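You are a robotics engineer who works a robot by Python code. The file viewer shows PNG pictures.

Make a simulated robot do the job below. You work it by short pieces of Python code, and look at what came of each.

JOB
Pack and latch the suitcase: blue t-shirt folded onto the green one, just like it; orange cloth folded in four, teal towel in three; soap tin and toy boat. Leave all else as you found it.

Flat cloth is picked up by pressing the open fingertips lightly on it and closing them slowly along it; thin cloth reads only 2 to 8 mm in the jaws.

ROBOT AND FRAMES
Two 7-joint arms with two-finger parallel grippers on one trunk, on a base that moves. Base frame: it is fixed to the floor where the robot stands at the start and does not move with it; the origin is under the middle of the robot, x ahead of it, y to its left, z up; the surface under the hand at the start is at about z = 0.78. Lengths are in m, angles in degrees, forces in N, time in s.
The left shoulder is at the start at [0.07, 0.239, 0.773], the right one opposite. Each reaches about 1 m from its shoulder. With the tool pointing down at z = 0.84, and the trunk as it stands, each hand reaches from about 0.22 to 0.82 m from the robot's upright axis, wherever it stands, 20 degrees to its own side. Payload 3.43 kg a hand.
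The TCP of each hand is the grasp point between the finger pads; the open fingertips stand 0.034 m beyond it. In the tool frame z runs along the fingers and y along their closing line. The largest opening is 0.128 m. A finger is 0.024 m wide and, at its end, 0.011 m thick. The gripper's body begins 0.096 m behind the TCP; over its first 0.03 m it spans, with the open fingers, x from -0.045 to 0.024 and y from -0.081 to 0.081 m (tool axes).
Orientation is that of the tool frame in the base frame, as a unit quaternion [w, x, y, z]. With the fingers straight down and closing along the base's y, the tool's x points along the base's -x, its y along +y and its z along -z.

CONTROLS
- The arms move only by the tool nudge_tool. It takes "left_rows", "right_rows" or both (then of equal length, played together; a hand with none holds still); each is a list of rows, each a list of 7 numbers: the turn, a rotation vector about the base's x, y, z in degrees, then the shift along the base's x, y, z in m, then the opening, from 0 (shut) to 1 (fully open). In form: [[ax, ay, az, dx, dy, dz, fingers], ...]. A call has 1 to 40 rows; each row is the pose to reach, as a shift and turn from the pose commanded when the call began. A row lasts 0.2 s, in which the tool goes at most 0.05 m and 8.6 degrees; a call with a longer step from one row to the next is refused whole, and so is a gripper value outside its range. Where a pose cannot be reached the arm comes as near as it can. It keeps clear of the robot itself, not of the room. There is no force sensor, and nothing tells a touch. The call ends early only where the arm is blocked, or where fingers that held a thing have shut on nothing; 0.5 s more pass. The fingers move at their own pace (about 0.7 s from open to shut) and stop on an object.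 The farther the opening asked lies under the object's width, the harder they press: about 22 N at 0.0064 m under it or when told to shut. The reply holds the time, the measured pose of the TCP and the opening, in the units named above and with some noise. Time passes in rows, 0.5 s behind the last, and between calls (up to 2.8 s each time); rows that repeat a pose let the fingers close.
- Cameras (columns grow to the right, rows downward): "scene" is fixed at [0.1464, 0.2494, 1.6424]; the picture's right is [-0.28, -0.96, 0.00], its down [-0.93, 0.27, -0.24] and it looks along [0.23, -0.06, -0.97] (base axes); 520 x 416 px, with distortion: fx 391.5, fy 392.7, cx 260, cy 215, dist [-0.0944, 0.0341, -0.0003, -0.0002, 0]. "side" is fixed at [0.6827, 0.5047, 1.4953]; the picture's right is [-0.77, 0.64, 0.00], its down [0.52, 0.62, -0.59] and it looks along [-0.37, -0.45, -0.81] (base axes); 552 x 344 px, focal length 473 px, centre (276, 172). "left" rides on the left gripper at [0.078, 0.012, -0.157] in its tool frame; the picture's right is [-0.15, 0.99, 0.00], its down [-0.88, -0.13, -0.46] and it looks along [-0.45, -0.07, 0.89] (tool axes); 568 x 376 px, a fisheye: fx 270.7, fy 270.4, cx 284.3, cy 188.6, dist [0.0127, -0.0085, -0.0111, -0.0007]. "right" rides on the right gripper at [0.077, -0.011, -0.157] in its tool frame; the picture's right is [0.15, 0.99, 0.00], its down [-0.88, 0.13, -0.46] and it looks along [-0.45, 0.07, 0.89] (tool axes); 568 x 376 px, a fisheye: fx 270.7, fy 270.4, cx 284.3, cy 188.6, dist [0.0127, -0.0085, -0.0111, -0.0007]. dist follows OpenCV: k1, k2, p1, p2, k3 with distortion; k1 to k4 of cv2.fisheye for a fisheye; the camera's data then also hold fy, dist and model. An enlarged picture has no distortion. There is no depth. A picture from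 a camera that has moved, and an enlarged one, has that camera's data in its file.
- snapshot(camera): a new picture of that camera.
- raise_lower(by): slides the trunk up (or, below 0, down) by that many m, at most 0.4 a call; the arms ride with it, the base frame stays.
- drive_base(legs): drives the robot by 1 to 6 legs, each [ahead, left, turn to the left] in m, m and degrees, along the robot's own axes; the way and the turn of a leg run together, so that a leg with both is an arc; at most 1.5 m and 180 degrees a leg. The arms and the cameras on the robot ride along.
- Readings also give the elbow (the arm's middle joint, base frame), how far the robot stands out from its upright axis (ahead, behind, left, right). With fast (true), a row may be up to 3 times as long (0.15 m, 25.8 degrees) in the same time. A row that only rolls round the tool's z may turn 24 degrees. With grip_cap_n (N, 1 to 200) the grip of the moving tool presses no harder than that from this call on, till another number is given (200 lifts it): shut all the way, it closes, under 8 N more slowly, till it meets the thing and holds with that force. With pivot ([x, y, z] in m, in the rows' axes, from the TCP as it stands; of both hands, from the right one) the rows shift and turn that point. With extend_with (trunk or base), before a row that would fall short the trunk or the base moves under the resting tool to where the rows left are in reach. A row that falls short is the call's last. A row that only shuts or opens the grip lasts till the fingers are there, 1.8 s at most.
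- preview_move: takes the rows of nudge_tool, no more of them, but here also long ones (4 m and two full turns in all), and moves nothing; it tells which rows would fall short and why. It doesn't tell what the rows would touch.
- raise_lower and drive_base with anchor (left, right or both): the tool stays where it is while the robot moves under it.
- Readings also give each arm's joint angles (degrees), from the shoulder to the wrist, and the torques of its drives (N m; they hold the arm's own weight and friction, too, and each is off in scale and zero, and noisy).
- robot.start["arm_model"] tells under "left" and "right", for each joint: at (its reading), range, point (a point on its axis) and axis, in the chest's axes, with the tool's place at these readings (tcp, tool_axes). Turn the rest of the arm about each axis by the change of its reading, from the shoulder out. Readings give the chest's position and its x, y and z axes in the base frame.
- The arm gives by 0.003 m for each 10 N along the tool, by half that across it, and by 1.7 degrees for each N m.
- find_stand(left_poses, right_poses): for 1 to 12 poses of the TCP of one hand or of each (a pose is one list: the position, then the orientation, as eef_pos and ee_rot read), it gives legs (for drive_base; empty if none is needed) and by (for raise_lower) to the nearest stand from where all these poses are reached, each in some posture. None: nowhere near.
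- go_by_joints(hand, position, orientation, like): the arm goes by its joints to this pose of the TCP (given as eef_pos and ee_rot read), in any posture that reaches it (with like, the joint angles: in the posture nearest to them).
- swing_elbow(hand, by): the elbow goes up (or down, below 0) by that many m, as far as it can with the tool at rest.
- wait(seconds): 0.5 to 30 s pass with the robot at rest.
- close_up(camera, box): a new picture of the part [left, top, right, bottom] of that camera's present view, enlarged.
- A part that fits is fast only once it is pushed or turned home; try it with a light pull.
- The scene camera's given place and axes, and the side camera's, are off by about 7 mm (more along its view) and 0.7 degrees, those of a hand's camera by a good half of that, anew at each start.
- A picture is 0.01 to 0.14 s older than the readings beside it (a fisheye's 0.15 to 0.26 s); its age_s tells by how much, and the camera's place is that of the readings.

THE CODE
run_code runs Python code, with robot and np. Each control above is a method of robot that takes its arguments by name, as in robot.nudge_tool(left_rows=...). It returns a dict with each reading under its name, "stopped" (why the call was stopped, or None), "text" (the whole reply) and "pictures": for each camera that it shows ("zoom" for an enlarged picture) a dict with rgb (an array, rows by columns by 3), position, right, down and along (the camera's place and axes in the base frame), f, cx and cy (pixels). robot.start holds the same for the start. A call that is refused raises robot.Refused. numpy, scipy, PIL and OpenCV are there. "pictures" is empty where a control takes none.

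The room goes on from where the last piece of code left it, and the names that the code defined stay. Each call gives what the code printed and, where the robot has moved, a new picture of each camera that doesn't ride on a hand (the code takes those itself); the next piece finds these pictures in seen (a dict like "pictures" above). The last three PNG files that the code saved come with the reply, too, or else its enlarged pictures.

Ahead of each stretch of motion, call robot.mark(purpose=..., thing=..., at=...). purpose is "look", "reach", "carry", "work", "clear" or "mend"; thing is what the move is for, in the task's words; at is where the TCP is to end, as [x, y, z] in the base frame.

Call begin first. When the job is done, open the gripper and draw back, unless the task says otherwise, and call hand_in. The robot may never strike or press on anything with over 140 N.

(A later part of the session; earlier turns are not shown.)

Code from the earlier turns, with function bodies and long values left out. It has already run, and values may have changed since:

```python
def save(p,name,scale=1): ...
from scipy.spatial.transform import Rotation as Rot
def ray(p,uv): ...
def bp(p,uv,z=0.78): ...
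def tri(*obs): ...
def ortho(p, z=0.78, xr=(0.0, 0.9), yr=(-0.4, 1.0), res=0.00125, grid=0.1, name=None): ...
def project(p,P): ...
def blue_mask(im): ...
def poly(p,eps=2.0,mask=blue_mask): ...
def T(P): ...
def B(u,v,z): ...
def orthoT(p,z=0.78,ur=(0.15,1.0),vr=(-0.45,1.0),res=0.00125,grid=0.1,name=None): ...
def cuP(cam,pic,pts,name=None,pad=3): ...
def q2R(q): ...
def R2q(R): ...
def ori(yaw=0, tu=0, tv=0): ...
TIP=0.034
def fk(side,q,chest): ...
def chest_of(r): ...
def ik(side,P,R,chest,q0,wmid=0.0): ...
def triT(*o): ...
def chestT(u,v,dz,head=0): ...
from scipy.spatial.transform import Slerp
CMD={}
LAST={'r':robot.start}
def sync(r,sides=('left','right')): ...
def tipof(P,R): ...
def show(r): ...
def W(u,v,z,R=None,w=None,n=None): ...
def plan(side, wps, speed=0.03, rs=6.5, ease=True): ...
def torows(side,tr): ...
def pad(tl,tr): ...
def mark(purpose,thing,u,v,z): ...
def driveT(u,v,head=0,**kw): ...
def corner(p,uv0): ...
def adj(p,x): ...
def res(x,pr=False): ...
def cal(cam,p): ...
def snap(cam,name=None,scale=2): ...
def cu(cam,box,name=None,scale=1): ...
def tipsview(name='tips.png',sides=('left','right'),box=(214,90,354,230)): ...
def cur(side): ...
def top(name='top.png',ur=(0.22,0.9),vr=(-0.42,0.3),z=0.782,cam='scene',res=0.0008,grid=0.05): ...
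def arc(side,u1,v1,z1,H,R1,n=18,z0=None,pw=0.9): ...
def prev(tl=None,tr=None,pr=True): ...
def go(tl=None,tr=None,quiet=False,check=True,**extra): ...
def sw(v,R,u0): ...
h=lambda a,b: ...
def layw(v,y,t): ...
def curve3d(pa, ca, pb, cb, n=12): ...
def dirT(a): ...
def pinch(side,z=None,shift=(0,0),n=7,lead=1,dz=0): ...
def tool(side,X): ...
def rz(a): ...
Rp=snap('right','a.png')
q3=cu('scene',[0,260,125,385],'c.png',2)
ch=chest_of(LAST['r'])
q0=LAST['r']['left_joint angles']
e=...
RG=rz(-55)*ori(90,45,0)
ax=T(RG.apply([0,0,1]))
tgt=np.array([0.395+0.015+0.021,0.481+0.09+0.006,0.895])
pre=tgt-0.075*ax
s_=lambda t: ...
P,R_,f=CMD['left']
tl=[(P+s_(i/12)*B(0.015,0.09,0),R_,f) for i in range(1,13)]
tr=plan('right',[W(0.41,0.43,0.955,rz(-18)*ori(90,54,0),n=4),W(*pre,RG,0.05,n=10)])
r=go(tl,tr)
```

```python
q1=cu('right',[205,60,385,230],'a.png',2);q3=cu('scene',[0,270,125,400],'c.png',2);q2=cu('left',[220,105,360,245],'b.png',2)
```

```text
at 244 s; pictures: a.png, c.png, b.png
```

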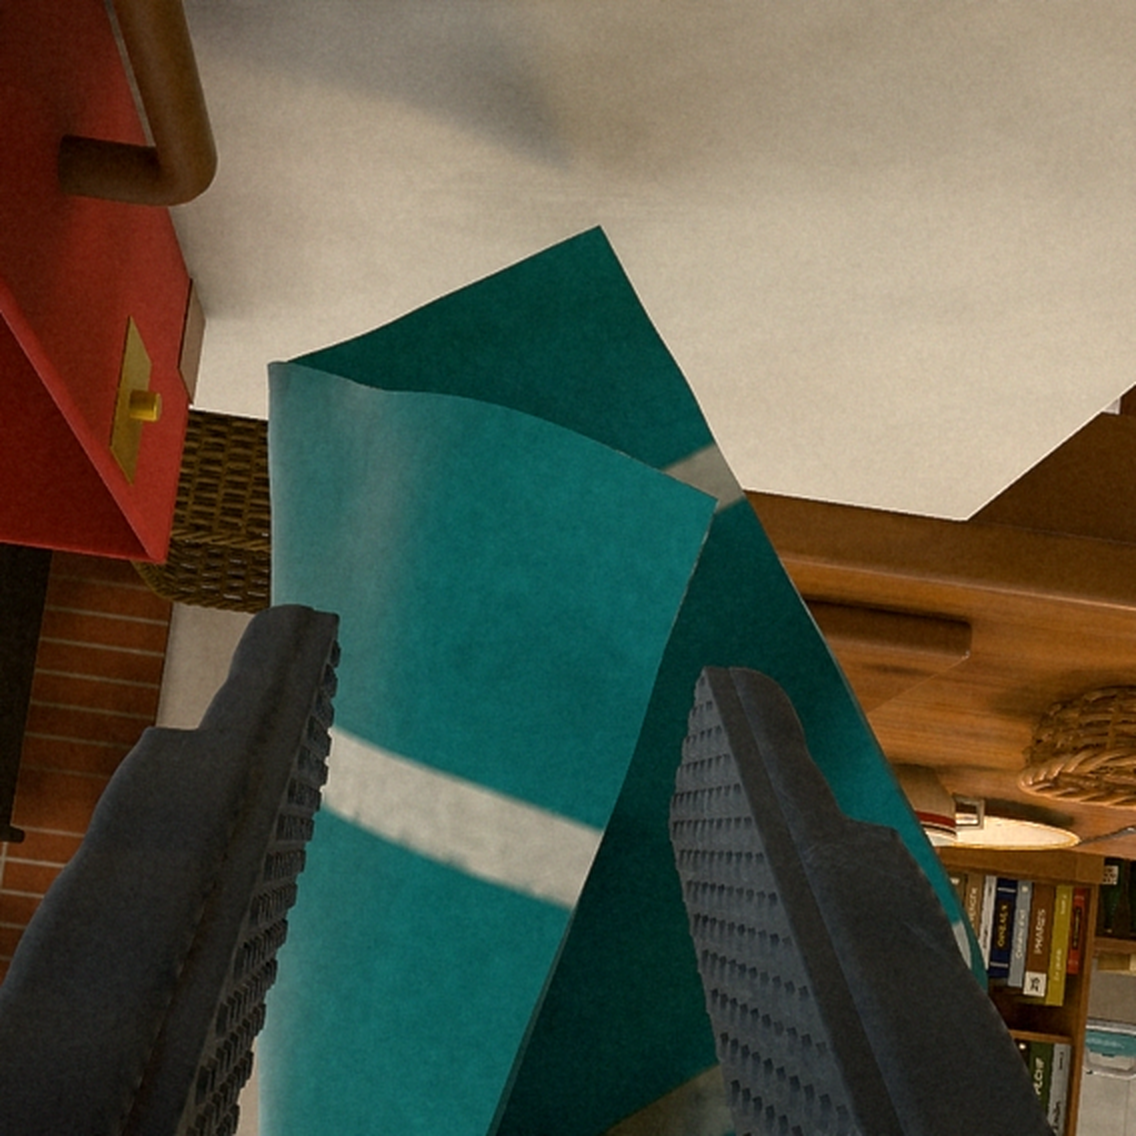

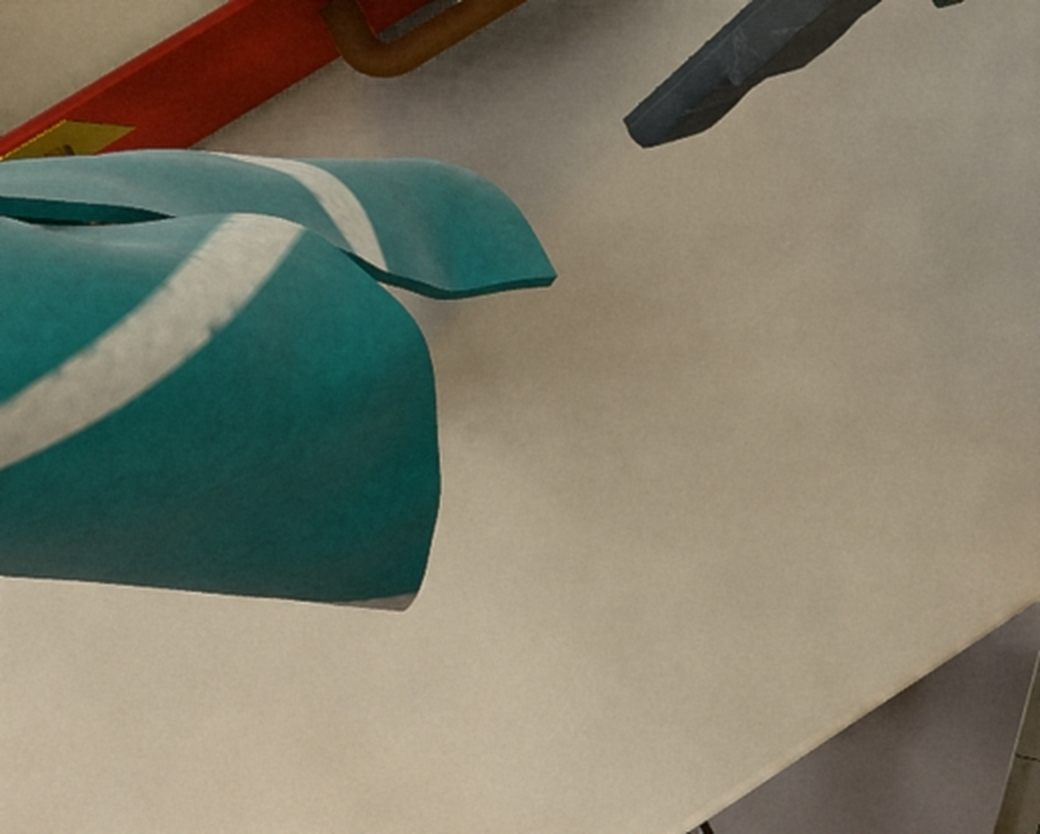

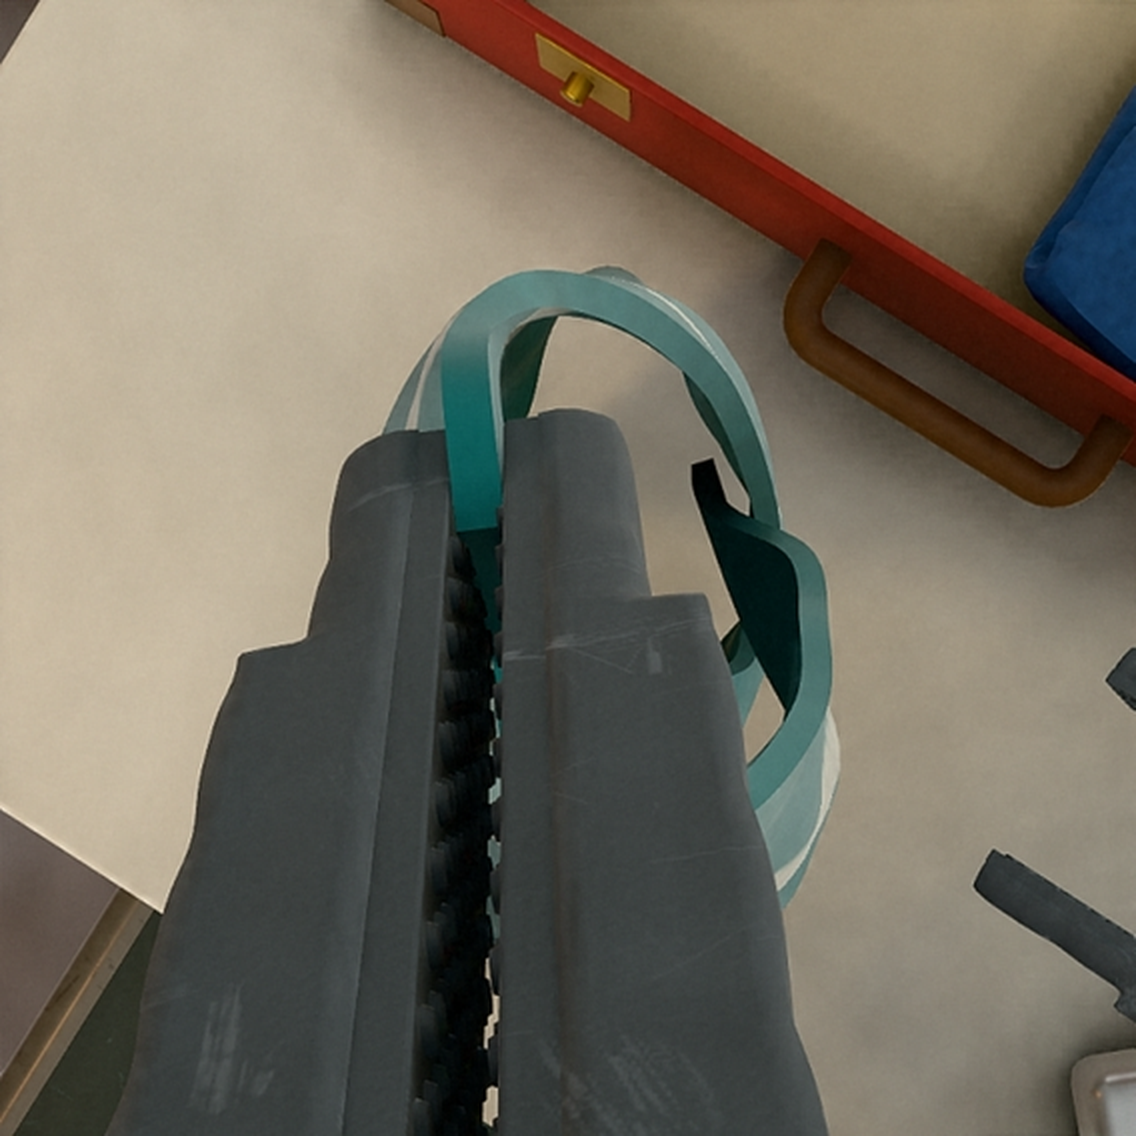

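```python
print('C3',triT((q1,h(717,498)),(q3,h(556,278))))
mark('carry','teal towel to the free table',0.60,0.03,1.29)
r=robot.raise_lower(by=0.05);sync(r)
r=driveT(0.02,-0.105)
P,R_,f=CMD['left'];a=cur('left');d_=B(0.60-a[0],0.02-a[1],-0.02)
tl=[(P+s_(i/14)*d_,R_,f) for i in range(1,15)]
RG=rz(-62)*ori(90,50,0);ax=T(RG.apply([0,0,1]))
tgt=np.array([0.60-0.018+0.021,0.02-0.062+0.006,0.925]);pre=tgt-0.085*ax;print(tgt,pre)
tr=plan('right',[W(0.48,-0.11,0.99,rz(-15)*ori(90,56,0),n=6),W(*pre,RG,0.05,n=10)])
r=go(tl,tr)
```

```text
C3 (array([0.3969, 0.4874, 0.8906]), [0.0008, 0.0008])
left tip [0.4003 0.0138 1.3104] err mm [0. 0. 0.] deg 0.0 w 0.0033 q [151.7, 23.6, -89.1, 107.9, 130.8, -110.0, -56.9] tq [12.35, -1.83, 5.06, -7.46, -0.34, -0.29, 0.03]
right tip [ 0.4251 -0.1108  1.0005] err mm [0. 0. 0.] deg 0.0 w 0.0462 q [94.6, 53.9, -94.1, 140.7, 95.8, -29.7, -5.3] tq [17.51, -0.87, 8.27, -0.59, 0.2, 1.0, -0.25]
base [ 0.0196 -0.1081] 0.0 chest z 1.1376 t 249.7
[ 0.603 -0.036  0.925] [ 0.545506 -0.066566  0.979638]
16 rows: right hand would fall short: row 10, 11, 12, 13, 14 (row 10: joint 4 at its end (1 is at the shoulder); short by 0.005 m and 4.0 degrees; another posture of the arm reaches the last pose; with extend_with the robot looks for a place from which the rows are in reach)
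Traceback (most recent call last):
  File "code81", line 11, in <module>
    r=go(tl,tr)
  File "code29", line 15, in go
    prev(tl,tr);raise RuntimeError('not in reach; nothing moved')
                ^^^^^^^^^^^^^^^^^^^^^^^^^^^^^^^^^^^^^^^^^^^^^^^^^
RuntimeError: not in reach; nothing moved
at 251 s; pictures: scene, side
```

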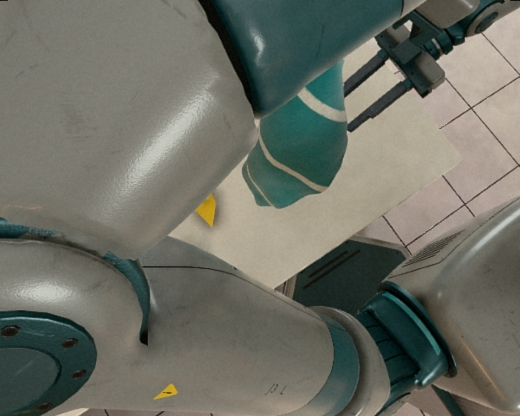

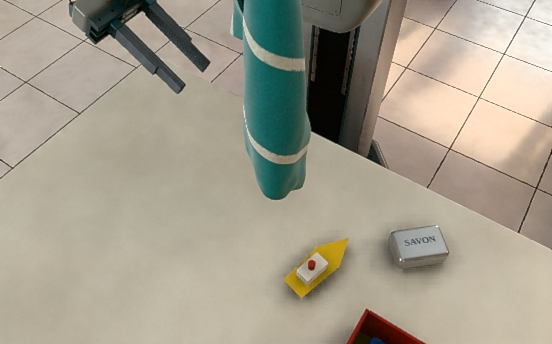

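```python
P,R_,f=CMD['left'];a=cur('left')
for uu,az,tilt in [(0.64,-58,45),(0.66,-62,45)]:
    d_=B(uu-a[0],0.03-a[1],-0.03)
    tl=[(P+s_(i/16)*d_,R_,f) for i in range(1,17)]
    RG=rz(az)*ori(90,tilt,0);ax=T(RG.apply([0,0,1]))
    tgt=np.array([uu-0.013+0.021,0.03-0.057+0.006,0.915]);pre=tgt-0.08*ax;print(tgt,pre)
    tr=plan('right',[W(0.46,-0.11,1.0,rz(-4)*ori(90,56,0),n=4),W(0.53,-0.10,0.99,rz(-24)*ori(90,50,0),n=6),W(*pre,RG,0.05,n=8)])
    if prev(tl,tr): break
```

```text
[ 0.648 -0.021  0.915] [ 0.600024 -0.050976  0.971568]
18 rows: every row is in reach
at 255 s; pictures: scene, side
```

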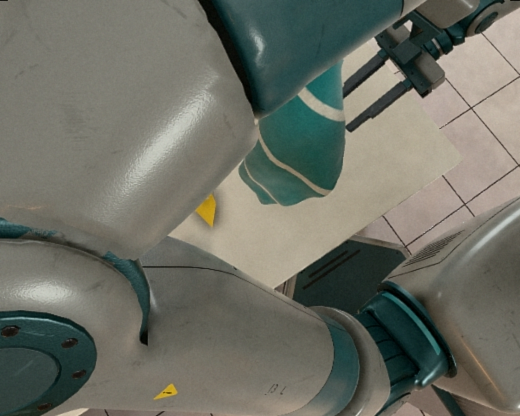

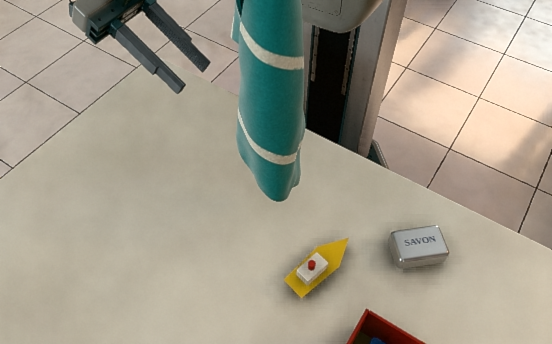

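```python
d_=B(0.64-a[0],0.03-a[1],0)
tl=[(P+s_(min(1,i/15))*d_+np.array([0,0,-0.088*s_(i/18)]),R_,f) for i in range(1,19)]
tgt=np.array([0.648,-0.021,0.858]);pre=tgt-0.085*ax
tr=plan('right',[W(0.46,-0.115,0.995,rz(-4)*ori(90,56,0),n=4),W(0.53,-0.11,0.965,rz(-24)*ori(90,50,0),n=6),W(*pre,RG,0.05,n=9)])
mark('reach','teal towel: second corner',*tgt)
r=go(tl,tr)
```

```text
left tip [0.64   0.0316 1.2223] err mm [-0.1  1.7 -0.1] deg 0.2 w 0.0033 q [137.0, 20.0, -107.0, 90.0, 108.6, -97.6, -78.2] tq [20.36, -0.78, 7.76, -5.74, -0.48, 0.06, 0.07]
right tip [ 0.5966 -0.0515  0.9178] err mm [-0.3  1.5 -0.1] deg 0.3 w 0.0492 q [87.7, 23.1, -92.3, 129.6, 42.4, -78.5, 79.8] tq [24.01, -0.57, 8.84, 0.88, -0.77, 0.02, -0.2]
base [ 0.0196 -0.1081] 0.0 chest z 1.1373 t 260.3
at 261 s; pictures: scene, side
```

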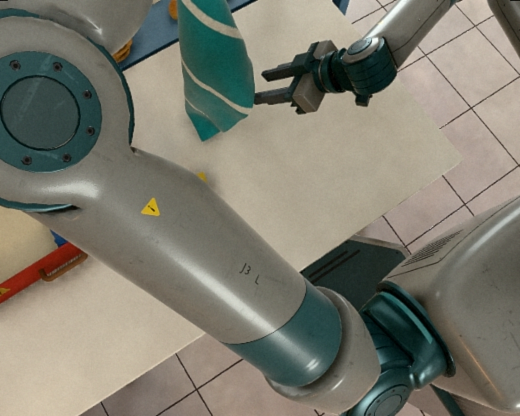

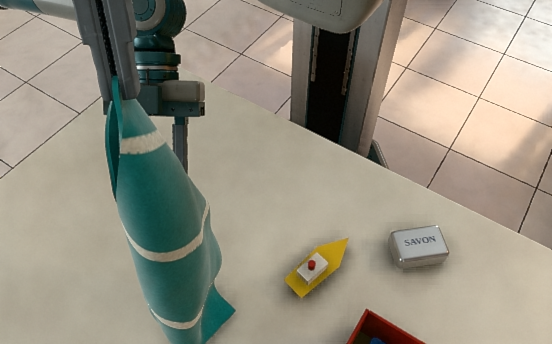

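```python
q1=cu('right',[195,40,395,230],'a.png',2);q3=cu('scene',[170,30,300,150],'c.png',2);q2=cu('left',[220,105,360,245],'b.png',2)
```

```text
at 262 s; pictures: a.png, c.png, b.png
```

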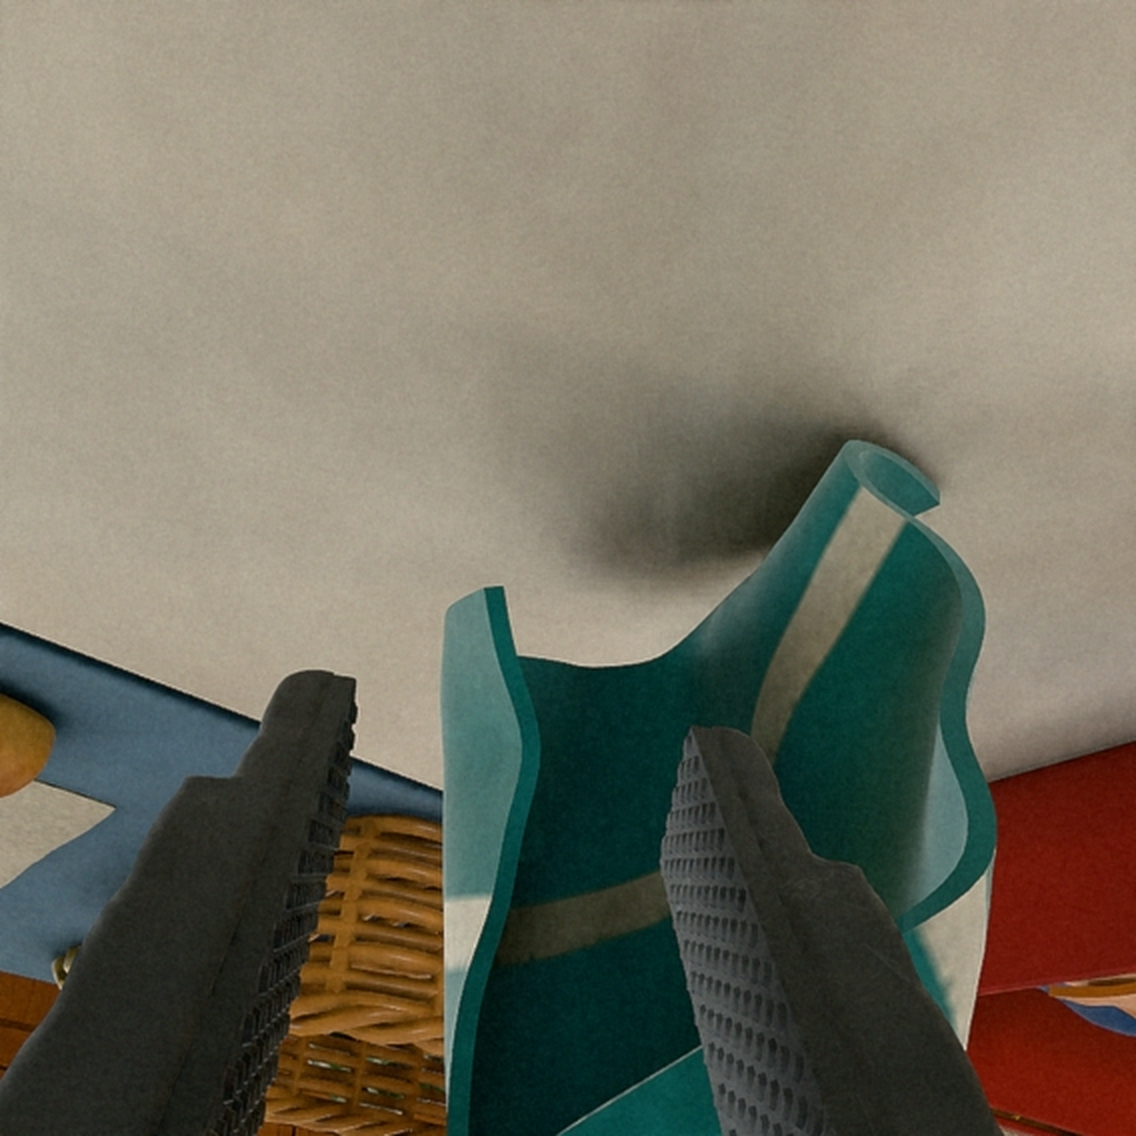

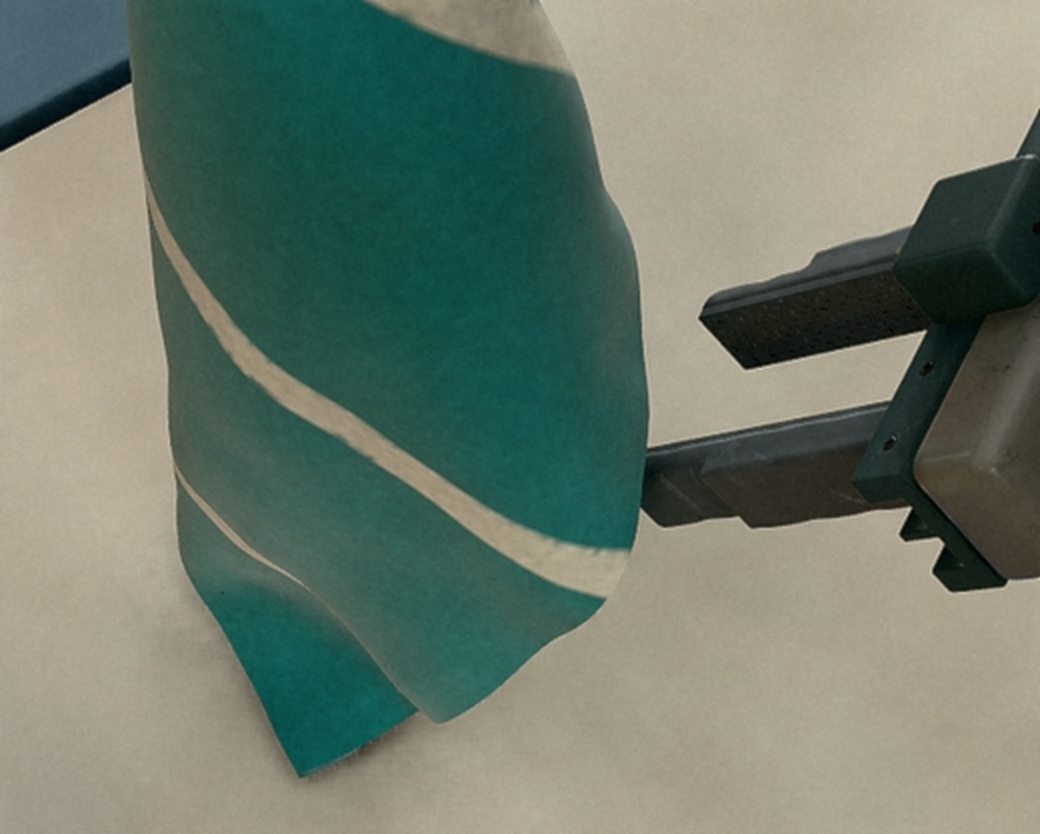

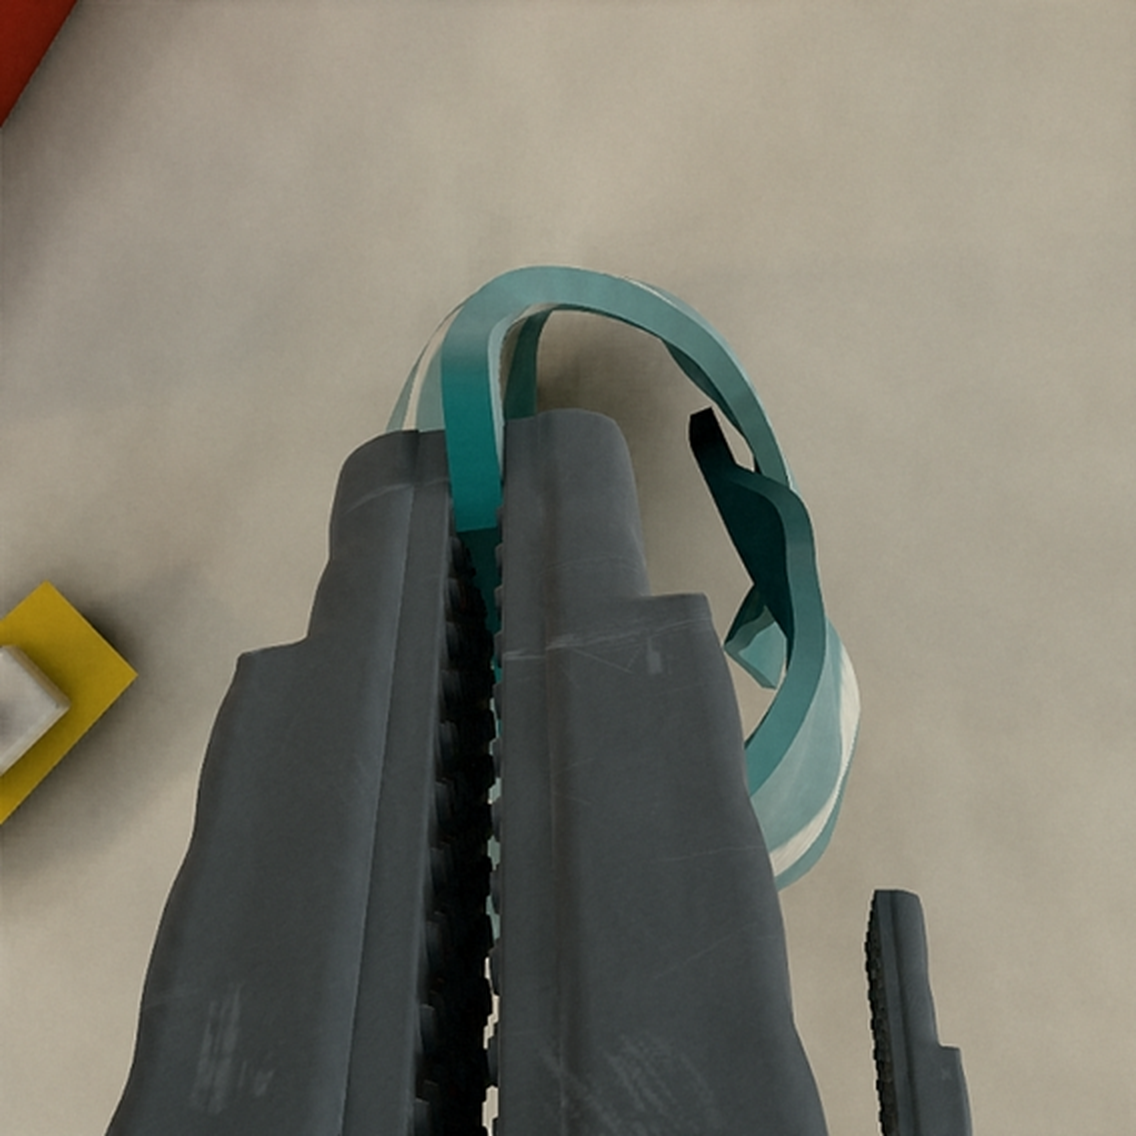

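```python
X,e=tri((q1,h(494,587)),(q2,h(771,686)));print(T(X),e,tool('right',X))
X2,e=tri((q1,h(530,750)),(q2,h(731,645)));print(T(X2),e,tool('right',X2))
```

```text
[ 0.644  -0.0259  0.8509] [0.0012, 0.0012] [  8.9  -3.3 119.4]
[ 0.6475 -0.0092  0.8814] [0.0014, 0.0014] [-20.9   9.1 106. ]
at 262 s; pictures: none, as the robot has not moved
```

```python
r0=LAST['r'];Pm=np.array(r0['right_eef_pos']);Rm=q2R(r0['right_ee_rot'])
tg=T(Pm+Rm.apply([-0.008,0.001,0.135]));print(tg)
tr=plan('right',[W(*(tg-0.02*ax),n=4),W(*tg,n=3),W(*tg,w=0.0,n=4),W(*tg,n=2)])
r=go(None,tr)
q1=cu('right',[215,70,365,220],'a.png',2)
ch=chest_of(r);q0=r['left_joint angles']
for y,t in [(-215,-20),(-225,-30),(-235,-30),(-235,-45)]:
    Rr=rz(y+90)*ori(-90,-t,0)
    print(y,t,T(Rr.apply([0,0,1])),[ik('left',B(u,0.07,z)-TIP*Rr.apply([0,0,1]),Rr,ch,q0,wmid=1) for u,z in ((0.70,1.06),(0.62,0.92),(0.52,0.80))])
```

```text
[ 0.6613 -0.0101  0.8517]
left tip [0.6402 0.0319 1.222 ] err mm [ 0.2  2.  -0.4] deg 0.2 w 0.0033 q [137.0, 20.0, -107.0, 90.1, 108.6, -97.5, -78.1] tq [20.92, -1.43, 7.83, -6.14, -0.4, -0.01, 0.06]
right tip [ 0.6612 -0.0084  0.851 ] err mm [-0.   2.  -0.5] deg 0.5 w 0.0045 q [82.0, 17.7, -95.7, 113.7, 36.5, -69.7, 74.5] tq [25.26, -0.14, 10.02, 2.03, -0.65, 0.18, -0.22]
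base [ 0.0196 -0.1081] 0.0 chest z 1.1377 t 270.5
-215 -20 [ 0.2802 -0.1962 -0.9397] [(array([ 110.1,   40.4,  -92.8,   96.7,   99. ,  -79.6, -157.9]), 0.0), (array([ 103.8,   47.4, -102.3,  118.4,   85.1,  -67.4, -142.5]), 0.0), (array([  93.2,   50.7, -110.7,  134.9,   61.2,  -63.6, -123.8]), 0.0)]
-225 -30 [ 0.3536 -0.3536 -0.866 ] [(array([ 105.4,   46.8,  -87.8,  101.8,   97.3,  -71.3, -168.3]), 0.0), (array([ 101.8,   54.2, -102.6,  122. ,   81.4,  -56.2, -153.7]), 0.0), (array([  91. ,   58. , -112.6,  137. ,   52.1,  -51.9, -134. ]), 0.0)]
-235 -30 [ 0.2868 -0.4096 -0.866 ] [(array([  90. ,   44.4,  -65. ,  101.7,   90. ,  -84.6, -172. ]), 18.9), (array([  98.1,   55.1,  -98. ,  118.4,   88.8,  -56.8, -170.8]), 0.0), (array([  93.9,   58.9, -115.4,  133.7,   60.9,  -45.4, -150.7]), 0.0)]
-235 -45 [ 0.4056 -0.5792 -0.7071] [(array([  91.2,   54.1,  -73.5,  109.8,   90. ,  -61.5, -172. ]), 19.2), (array([  99.7,   62.3, -107. ,  122.8,   83.5,  -35.7, -172. ]), 0.0), (array([  89.8,   66.4, -119.7,  134.7,   41.4,  -28.1, -143.9]), 0.0)]
at 271 s; pictures: scene, side, a.png
```

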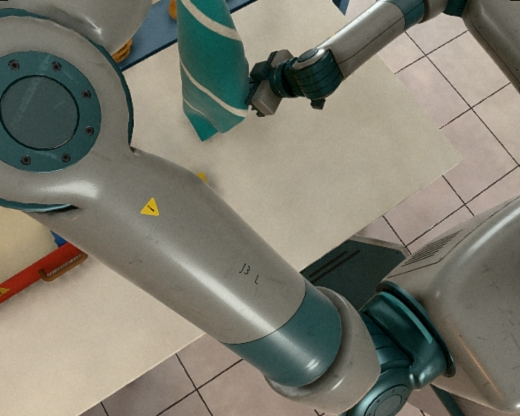

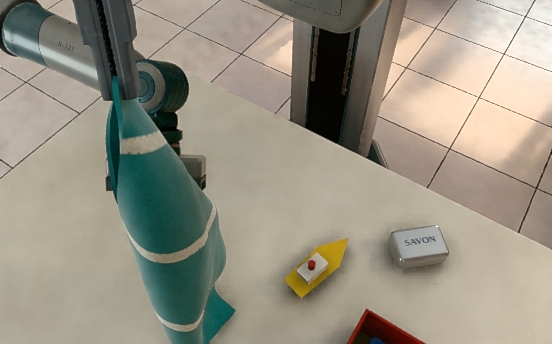

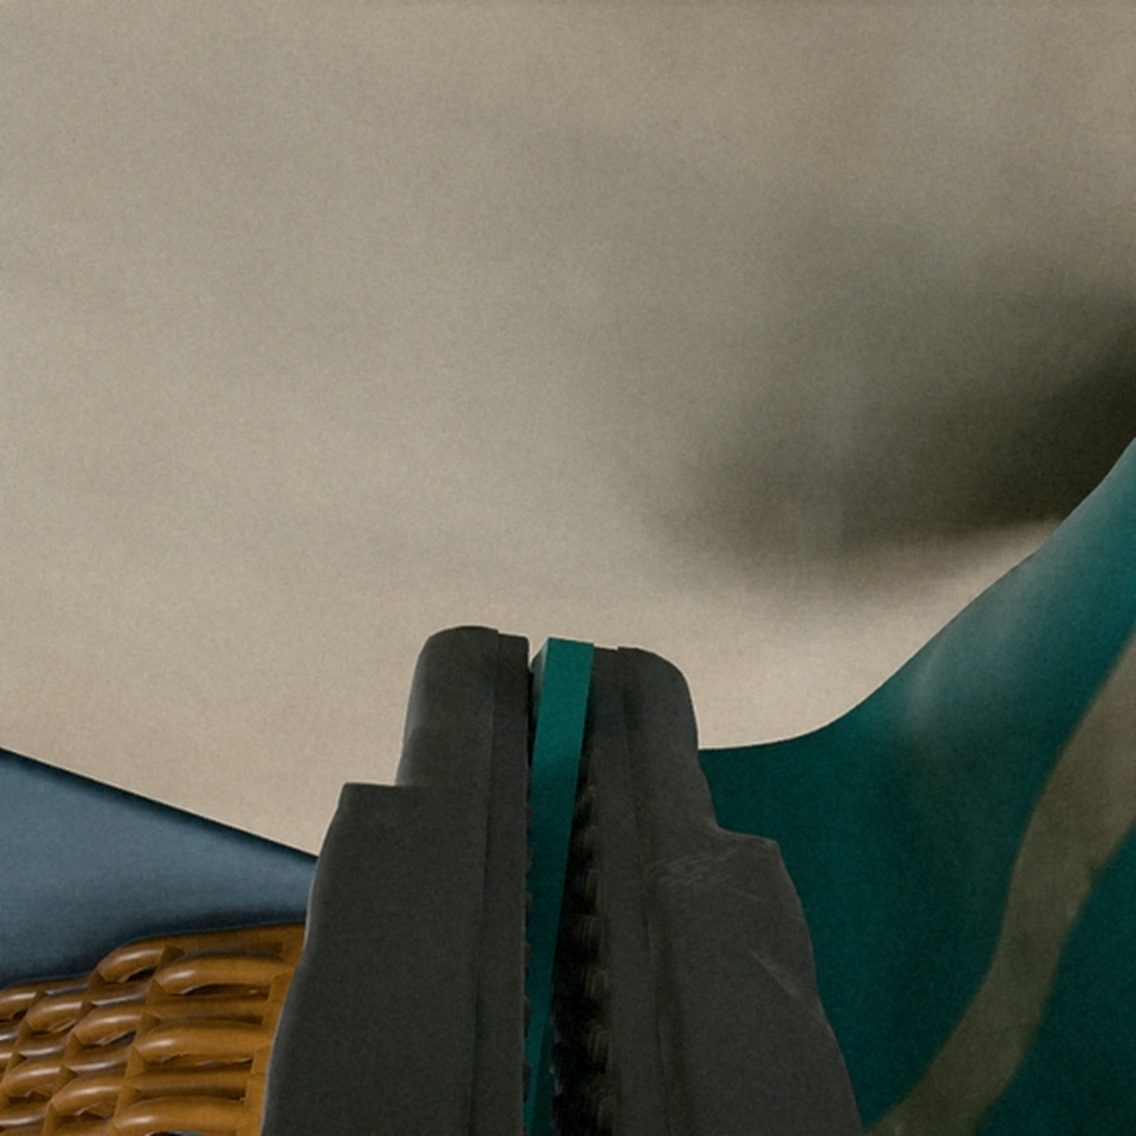

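```python
mark('work','teal towel: spread it between both hands',0.66,-0.27,1.07)
aL=cur('left');aR=cur('right');RL1=rz(-222+90)*ori(-90,28,0);RR1=ori(90,-15,-8)
slL=Slerp([0,1],Rot.concatenate([CMD['left'][1],RL1]));slR=Slerp([0,1],Rot.concatenate([CMD['right'][1],RR1]))
n=24;tl=[];tr=[];th0=np.arctan2(aL[1]-aR[1],aL[2]-aR[2]);d0=np.hypot(aL[1]-aR[1],aL[2]-aR[2])
for i in range(1,n+1):
    s=0.3*i/n+0.7*s_(i/n);Lq=aL+(np.array([0.67,0.072,1.07])-aL)*s;th=th0+(np.pi/2-th0)*s;dd=d0+(0.345-d0)*min(1,2*s)
    Rq=np.array([aR[0]+(0.67-aR[0])*s,Lq[1]-dd*np.sin(th),Lq[2]-dd*np.cos(th)])
    for lst,q,sl in((tl,Lq,slL),(tr,Rq,slR)):
        Rr=sl(s);lst.append((B(*q)-TIP*Rr.apply([0,0,1]),Rr,0.0))
r=go(tl,tr)
d=cu('side',[0,60,330,344],'a.png',2);q3=cu('scene',[160,0,420,200],'c.png',2);tipsview('b.png',box=(174,50,394,250));
```

```text
left tip [0.6697 0.0735 1.07  ] err mm [-0.3  1.4  0.1] deg 0.2 w 0.003 q [115.9, 47.6, -98.6, 107.0, 101.2, -68.4, -162.0] tq [21.58, -5.91, 10.54, -3.39, -0.01, 0.56, 0.07]
right tip [ 0.6701 -0.2716  1.0699] err mm [-0.   1.5 -0.1] deg 0.3 w 0.0045 q [117.8, 24.1, -102.3, 90.6, 100.8, -99.2, -28.4] tq [25.71, -0.67, 8.63, -3.45, -0.41, -0.32, -0.24]
base [ 0.0196 -0.1081] 0.0 chest z 1.1373 t 276.6
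at 279 s; pictures: scene, side, a.png, c.png, b.png
```

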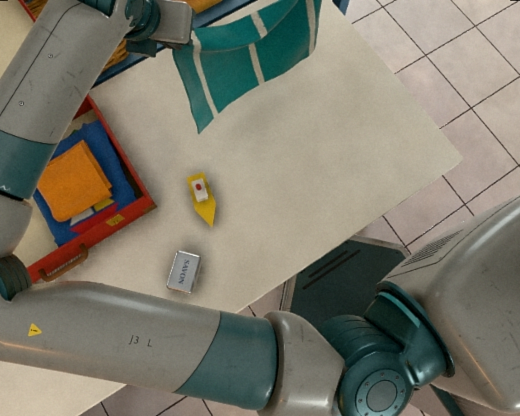

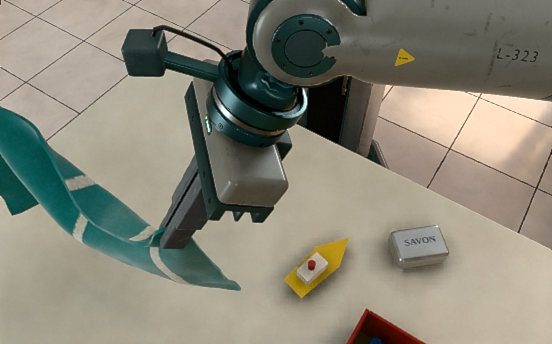

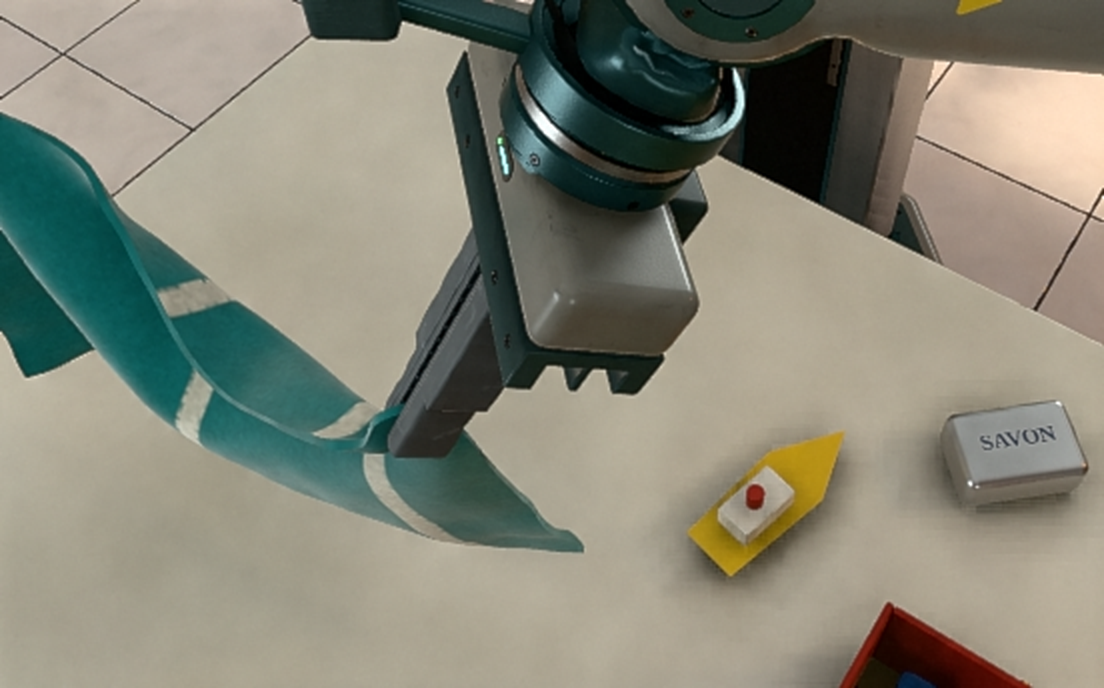

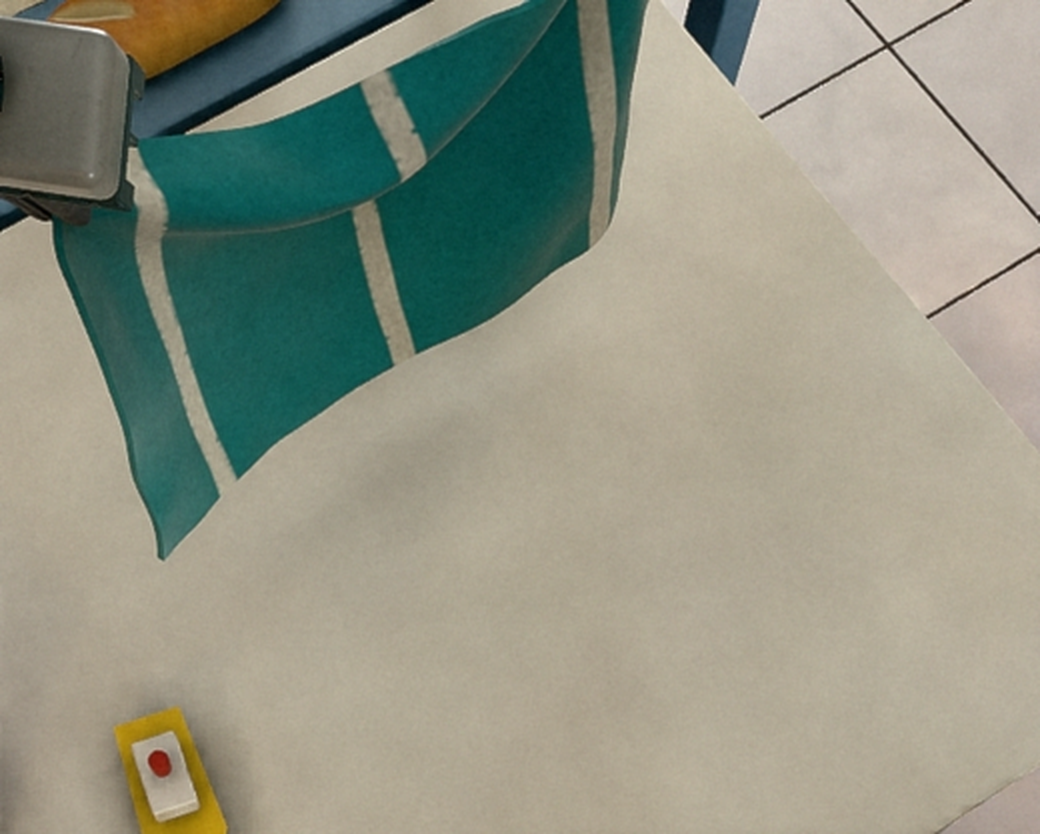

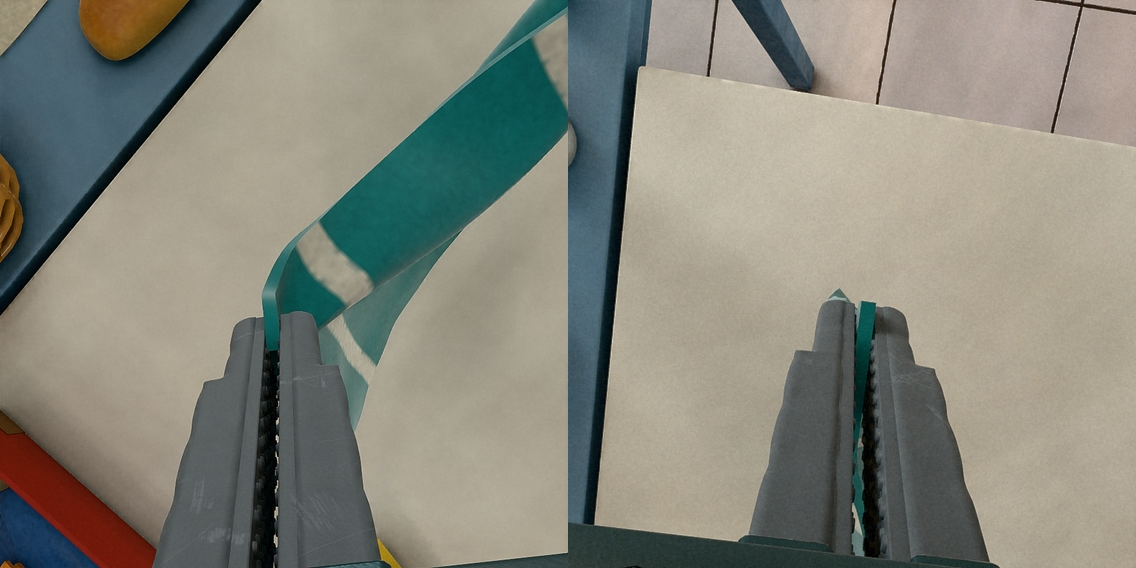

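```python
ps=snap('scene','a.png');pd=snap('side','b.png')
print(cur('left'),cur('right'))
r=LAST['r']
for k in r:
    if k not in('pictures','text'): print(k,r[k])
```

```text
[0.67  0.072 1.07 ] [ 0.67  -0.273  1.07 ]
stopped None
clock 276.6
left_eef_pos [0.6069, 0.2675, 1.1001]
left_ee_rot [0.053, 0.946, -0.215, 0.235]
left_gripper_width 0.003
left_joint angles [115.9, 47.6, -98.6, 107.0, 101.2, -68.4, -162.0]
left_joint torques [21.58, -5.91, 10.54, -3.39, -0.01, 0.56, 0.07]
left_elbow [0.234, 0.515, 1.27]
right_eef_pos [0.7125, -0.063, 1.1024]
right_ee_rot [0.023, 0.798, -0.583, 0.148]
right_gripper_width 0.0045
right_joint angles [117.8, 24.1, -102.3, 90.6, 100.8, -99.2, -28.4]
right_joint torques [25.71, -0.67, 8.63, -3.45, -0.41, -0.32, -0.24]
right_elbow [0.572, -0.343, 1.32]
left joints allow a turn about the tool's z of [10.0, -350.0]
right joints allow a turn about the tool's z of [210.0, -140.0]
trunk travel left (down, up) [-0.618, 0.322]
robot x, y, heading [0.0495, -0.0981, 16.5]
stands out [0.7, 0.3, 0.61, 0.46]
chest position [0.0534, -0.0955, 1.1373]
chest axes [[0.9581, 0.2865, -0.0044], [-0.2865, 0.9581, -0.0006], [0.004, 0.0018, 1.0]]
at 279 s; pictures: a.png, b.png
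```

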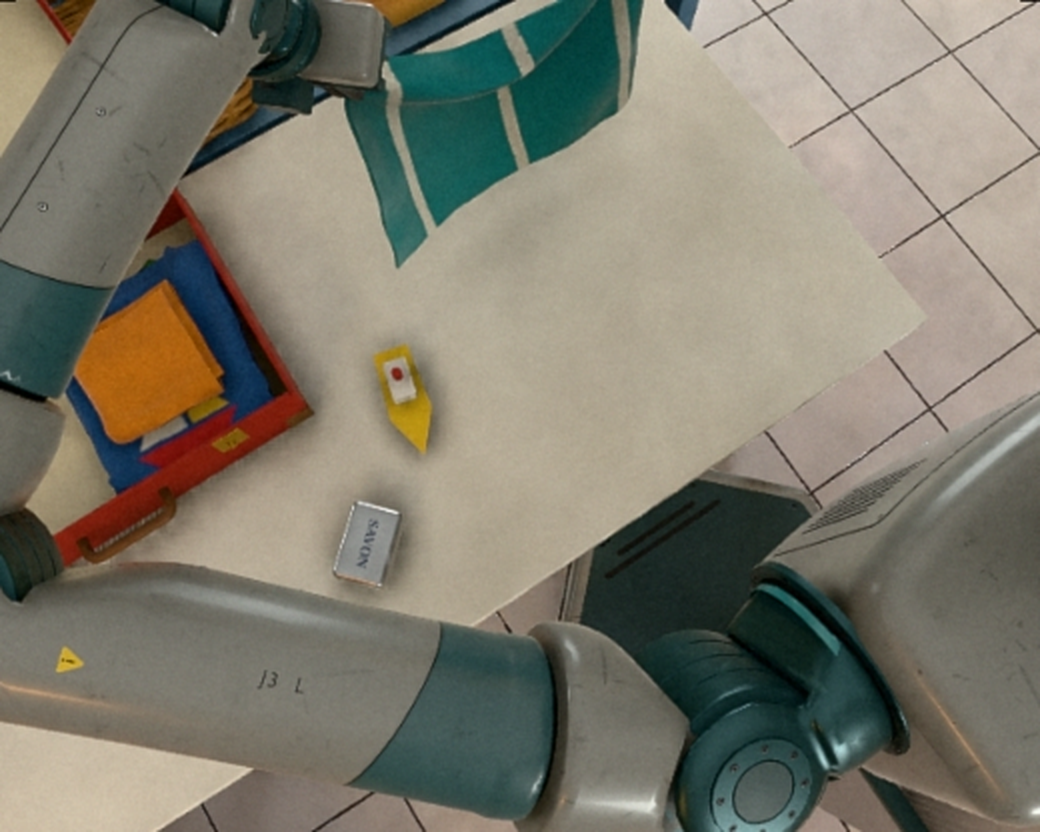

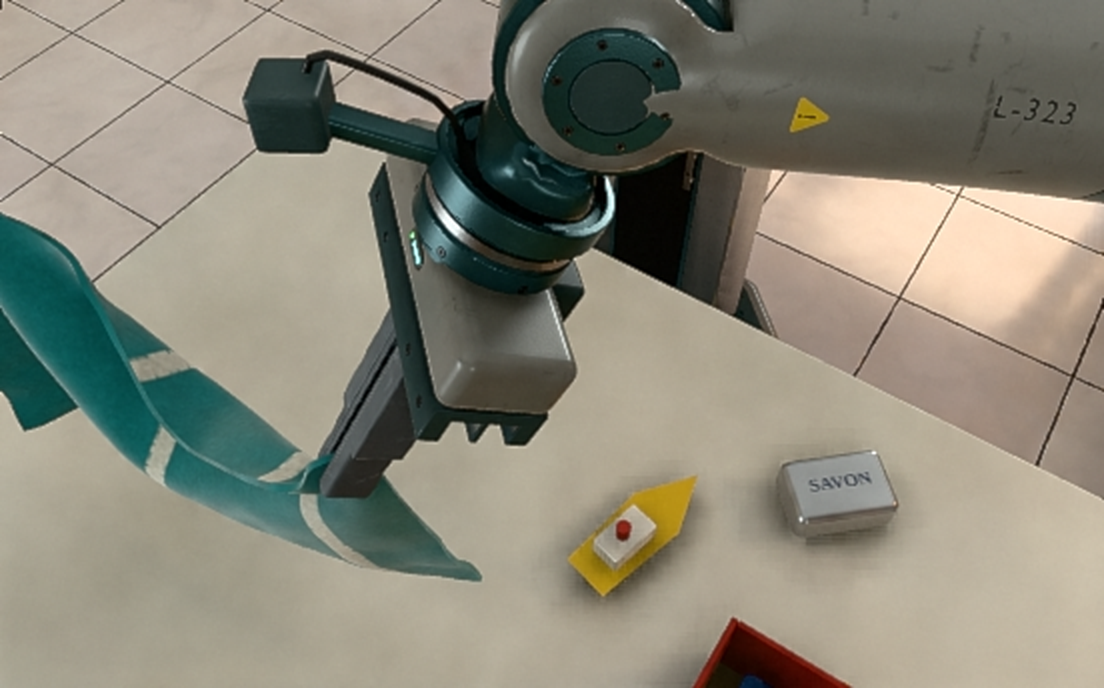

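```python
def RL(yaw,t): return rz(yaw+90)*ori(-90,t,0)
def chk(side,pts,dz,ub=0.02,vb=-0.108,q0=None):
    q=LAST['r'][side+'_joint angles'] if q0 is None else q0
    for (u,v,z,R) in pts:
        P=B(u,v,z)-TIP*R.apply([0,0,1]);q,e=ik(side,P,R,chestT(ub,vb,dz),q,wmid=1);print(side,(u,v,z),q,e)
for dz in (0.365,0.25,0.15):
    print('dz',dz)
    chk('left',[(0.67,0.072,1.07,RL(-222,28)),(0.76,0.08,1.04,RL(-222,28)),(0.66,0.08,0.99,RL(-220,28)),(0.55,0.08,0.88,RL(-218,28)),(0.45,0.08,0.79,RL(-215,28))],dz)
    chk('right',[(0.67,-0.273,1.07,ori(90,-15,-8)),(0.76,-0.28,1.04,ori(90,-15,-15)),(0.66,-0.28,0.99,ori(90,-10,-20)),(0.55,-0.28,0.88,ori(90,-5,-25)),(0.45,-0.28,0.79,ori(90,0,-30))],dz)
```

```text
dz 0.365
left (0.67, 0.072, 1.07) [ 108.2   47.9  -88.9  106.    97.6  -73.8 -161.8] 0.0
left (0.76, 0.08, 1.04) [  95.3   40.9  -76.8   89.3   90.1  -78.9 -172. ] 2.5
left (0.66, 0.08, 0.99) [  94.3   50.7  -81.5  112.6   86.4  -74.  -156.6] 0.0
left (0.55, 0.08, 0.88) [  85.    58.4  -88.   134.8   68.5  -68.6 -138.2] 0.0
left (0.45, 0.08, 0.79) [  51.5   59.8  -68.8  144.    54.2  -76.4 -135.8] 19.7
right (0.67, -0.273, 1.07) [ 120.    22.6 -107.3   88.9  103.5  -95.6  -30.1] 0.0
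right (0.76, -0.28, 1.04) [ 114.1   20.1 -107.5   78.4   93.   -89.8  -37.3] 0.0
right (0.66, -0.28, 0.99) [ 113.2   31.6 -105.5  108.8   85.9  -85.3  -16. ] 0.0
right (0.55, -0.28, 0.88) [ 101.8   37.9 -107.2  135.5   65.4  -84.9    9.1] 0.0
right (0.45, -0.28, 0.79) [  52.9   36.7  -72.1  144.    43.6 -115.     0.4] 34.7
dz 0.25
left (0.67, 0.072, 1.07) [ 116.2   43.6  -84.1   95.7  105.5  -84.1 -165.5] 0.0
left (0.76, 0.08, 1.04) [ 100.    35.7  -65.8   81.6   90.   -92.7 -172. ] 8.3
left (0.66, 0.08, 0.99) [ 101.7   47.2  -73.7  105.8   95.1  -85.3 -158.8] 0.0
left (0.55, 0.08, 0.88) [  96.9   57.4  -80.6  132.8   85.8  -76.6 -140.6] 0.0
left (0.45, 0.08, 0.79) [  68.7   58.1  -60.7  144.    80.1  -86.2 -134.3] 30.9
right (0.67, -0.273, 1.07) [ 128.7   18.9 -107.1   77.1  110.4 -102.8  -39.2] 0.0
right (0.76, -0.28, 1.04) [ 122.7   16.4 -107.8   67.6  100.5  -95.8  -46.4] 0.0
right (0.66, -0.28, 0.99) [ 124.3   29.9 -104.6  101.6   97.3  -89.3  -24. ] 0.0
right (0.55, -0.28, 0.88) [ 117.4   38.4 -103.8  133.1   83.4  -84.3    2.8] 0.0
right (0.45, -0.28, 0.79) [  83.    37.3  -77.3  144.    76.3 -108.    13.3] 45.0
dz 0.15
left (0.67, 0.072, 1.07) [ 123.3   37.8  -81.8   82.2  110.2  -93.  -170.1] 0.0
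left (0.76, 0.08, 1.04) [ 107.6   30.6  -61.9   71.7   90.  -100.2 -172. ] 18.6
left (0.66, 0.08, 0.99) [ 110.6   42.8  -71.7   95.8  101.3  -93.1 -161.7] 0.0
left (0.55, 0.08, 0.88) [ 107.7   54.9  -76.8  126.2   98.6  -83.1 -143.3] 0.0
left (0.45, 0.08, 0.79) [  91.1   58.   -64.8  144.    94.7  -87.4 -128.5] 18.2
right (0.67, -0.273, 1.07) [ 134.6   13.1 -108.    60.7  113.7 -110.6  -50.1] 0.0
right (0.76, -0.28, 1.04) [ 128.3   10.2 -108.3   50.9  104.3 -102.8  -57.8] 0.0
right (0.66, -0.28, 0.99) [ 132.2   26.9 -104.1   91.   105.   -94.5  -32.6] 0.0
right (0.55, -0.28, 0.88) [ 128.2   38.3 -100.5  126.2   96.9  -86.8   -5.7] 0.0
right (0.45, -0.28, 0.79) [107.1  39.8 -82.  144.   92.5 -98.1  14.2] 31.0
at 279 s; pictures: none, as the robot has not moved
```

```python
print(triT((ps,h(398,267)),(pd,h(481,579))))
pz=cu('scene',[150,0,350,150],'a.png',1)
pz2=cu('side',[0,80,270,320],'b.png',1)
pr_=snap('right','c.png',2)
```

```text
(array([0.6065, 0.0982, 0.847 ]), [0.0015, 0.0015])
at 279 s; pictures: a.png, b.png, c.png
```

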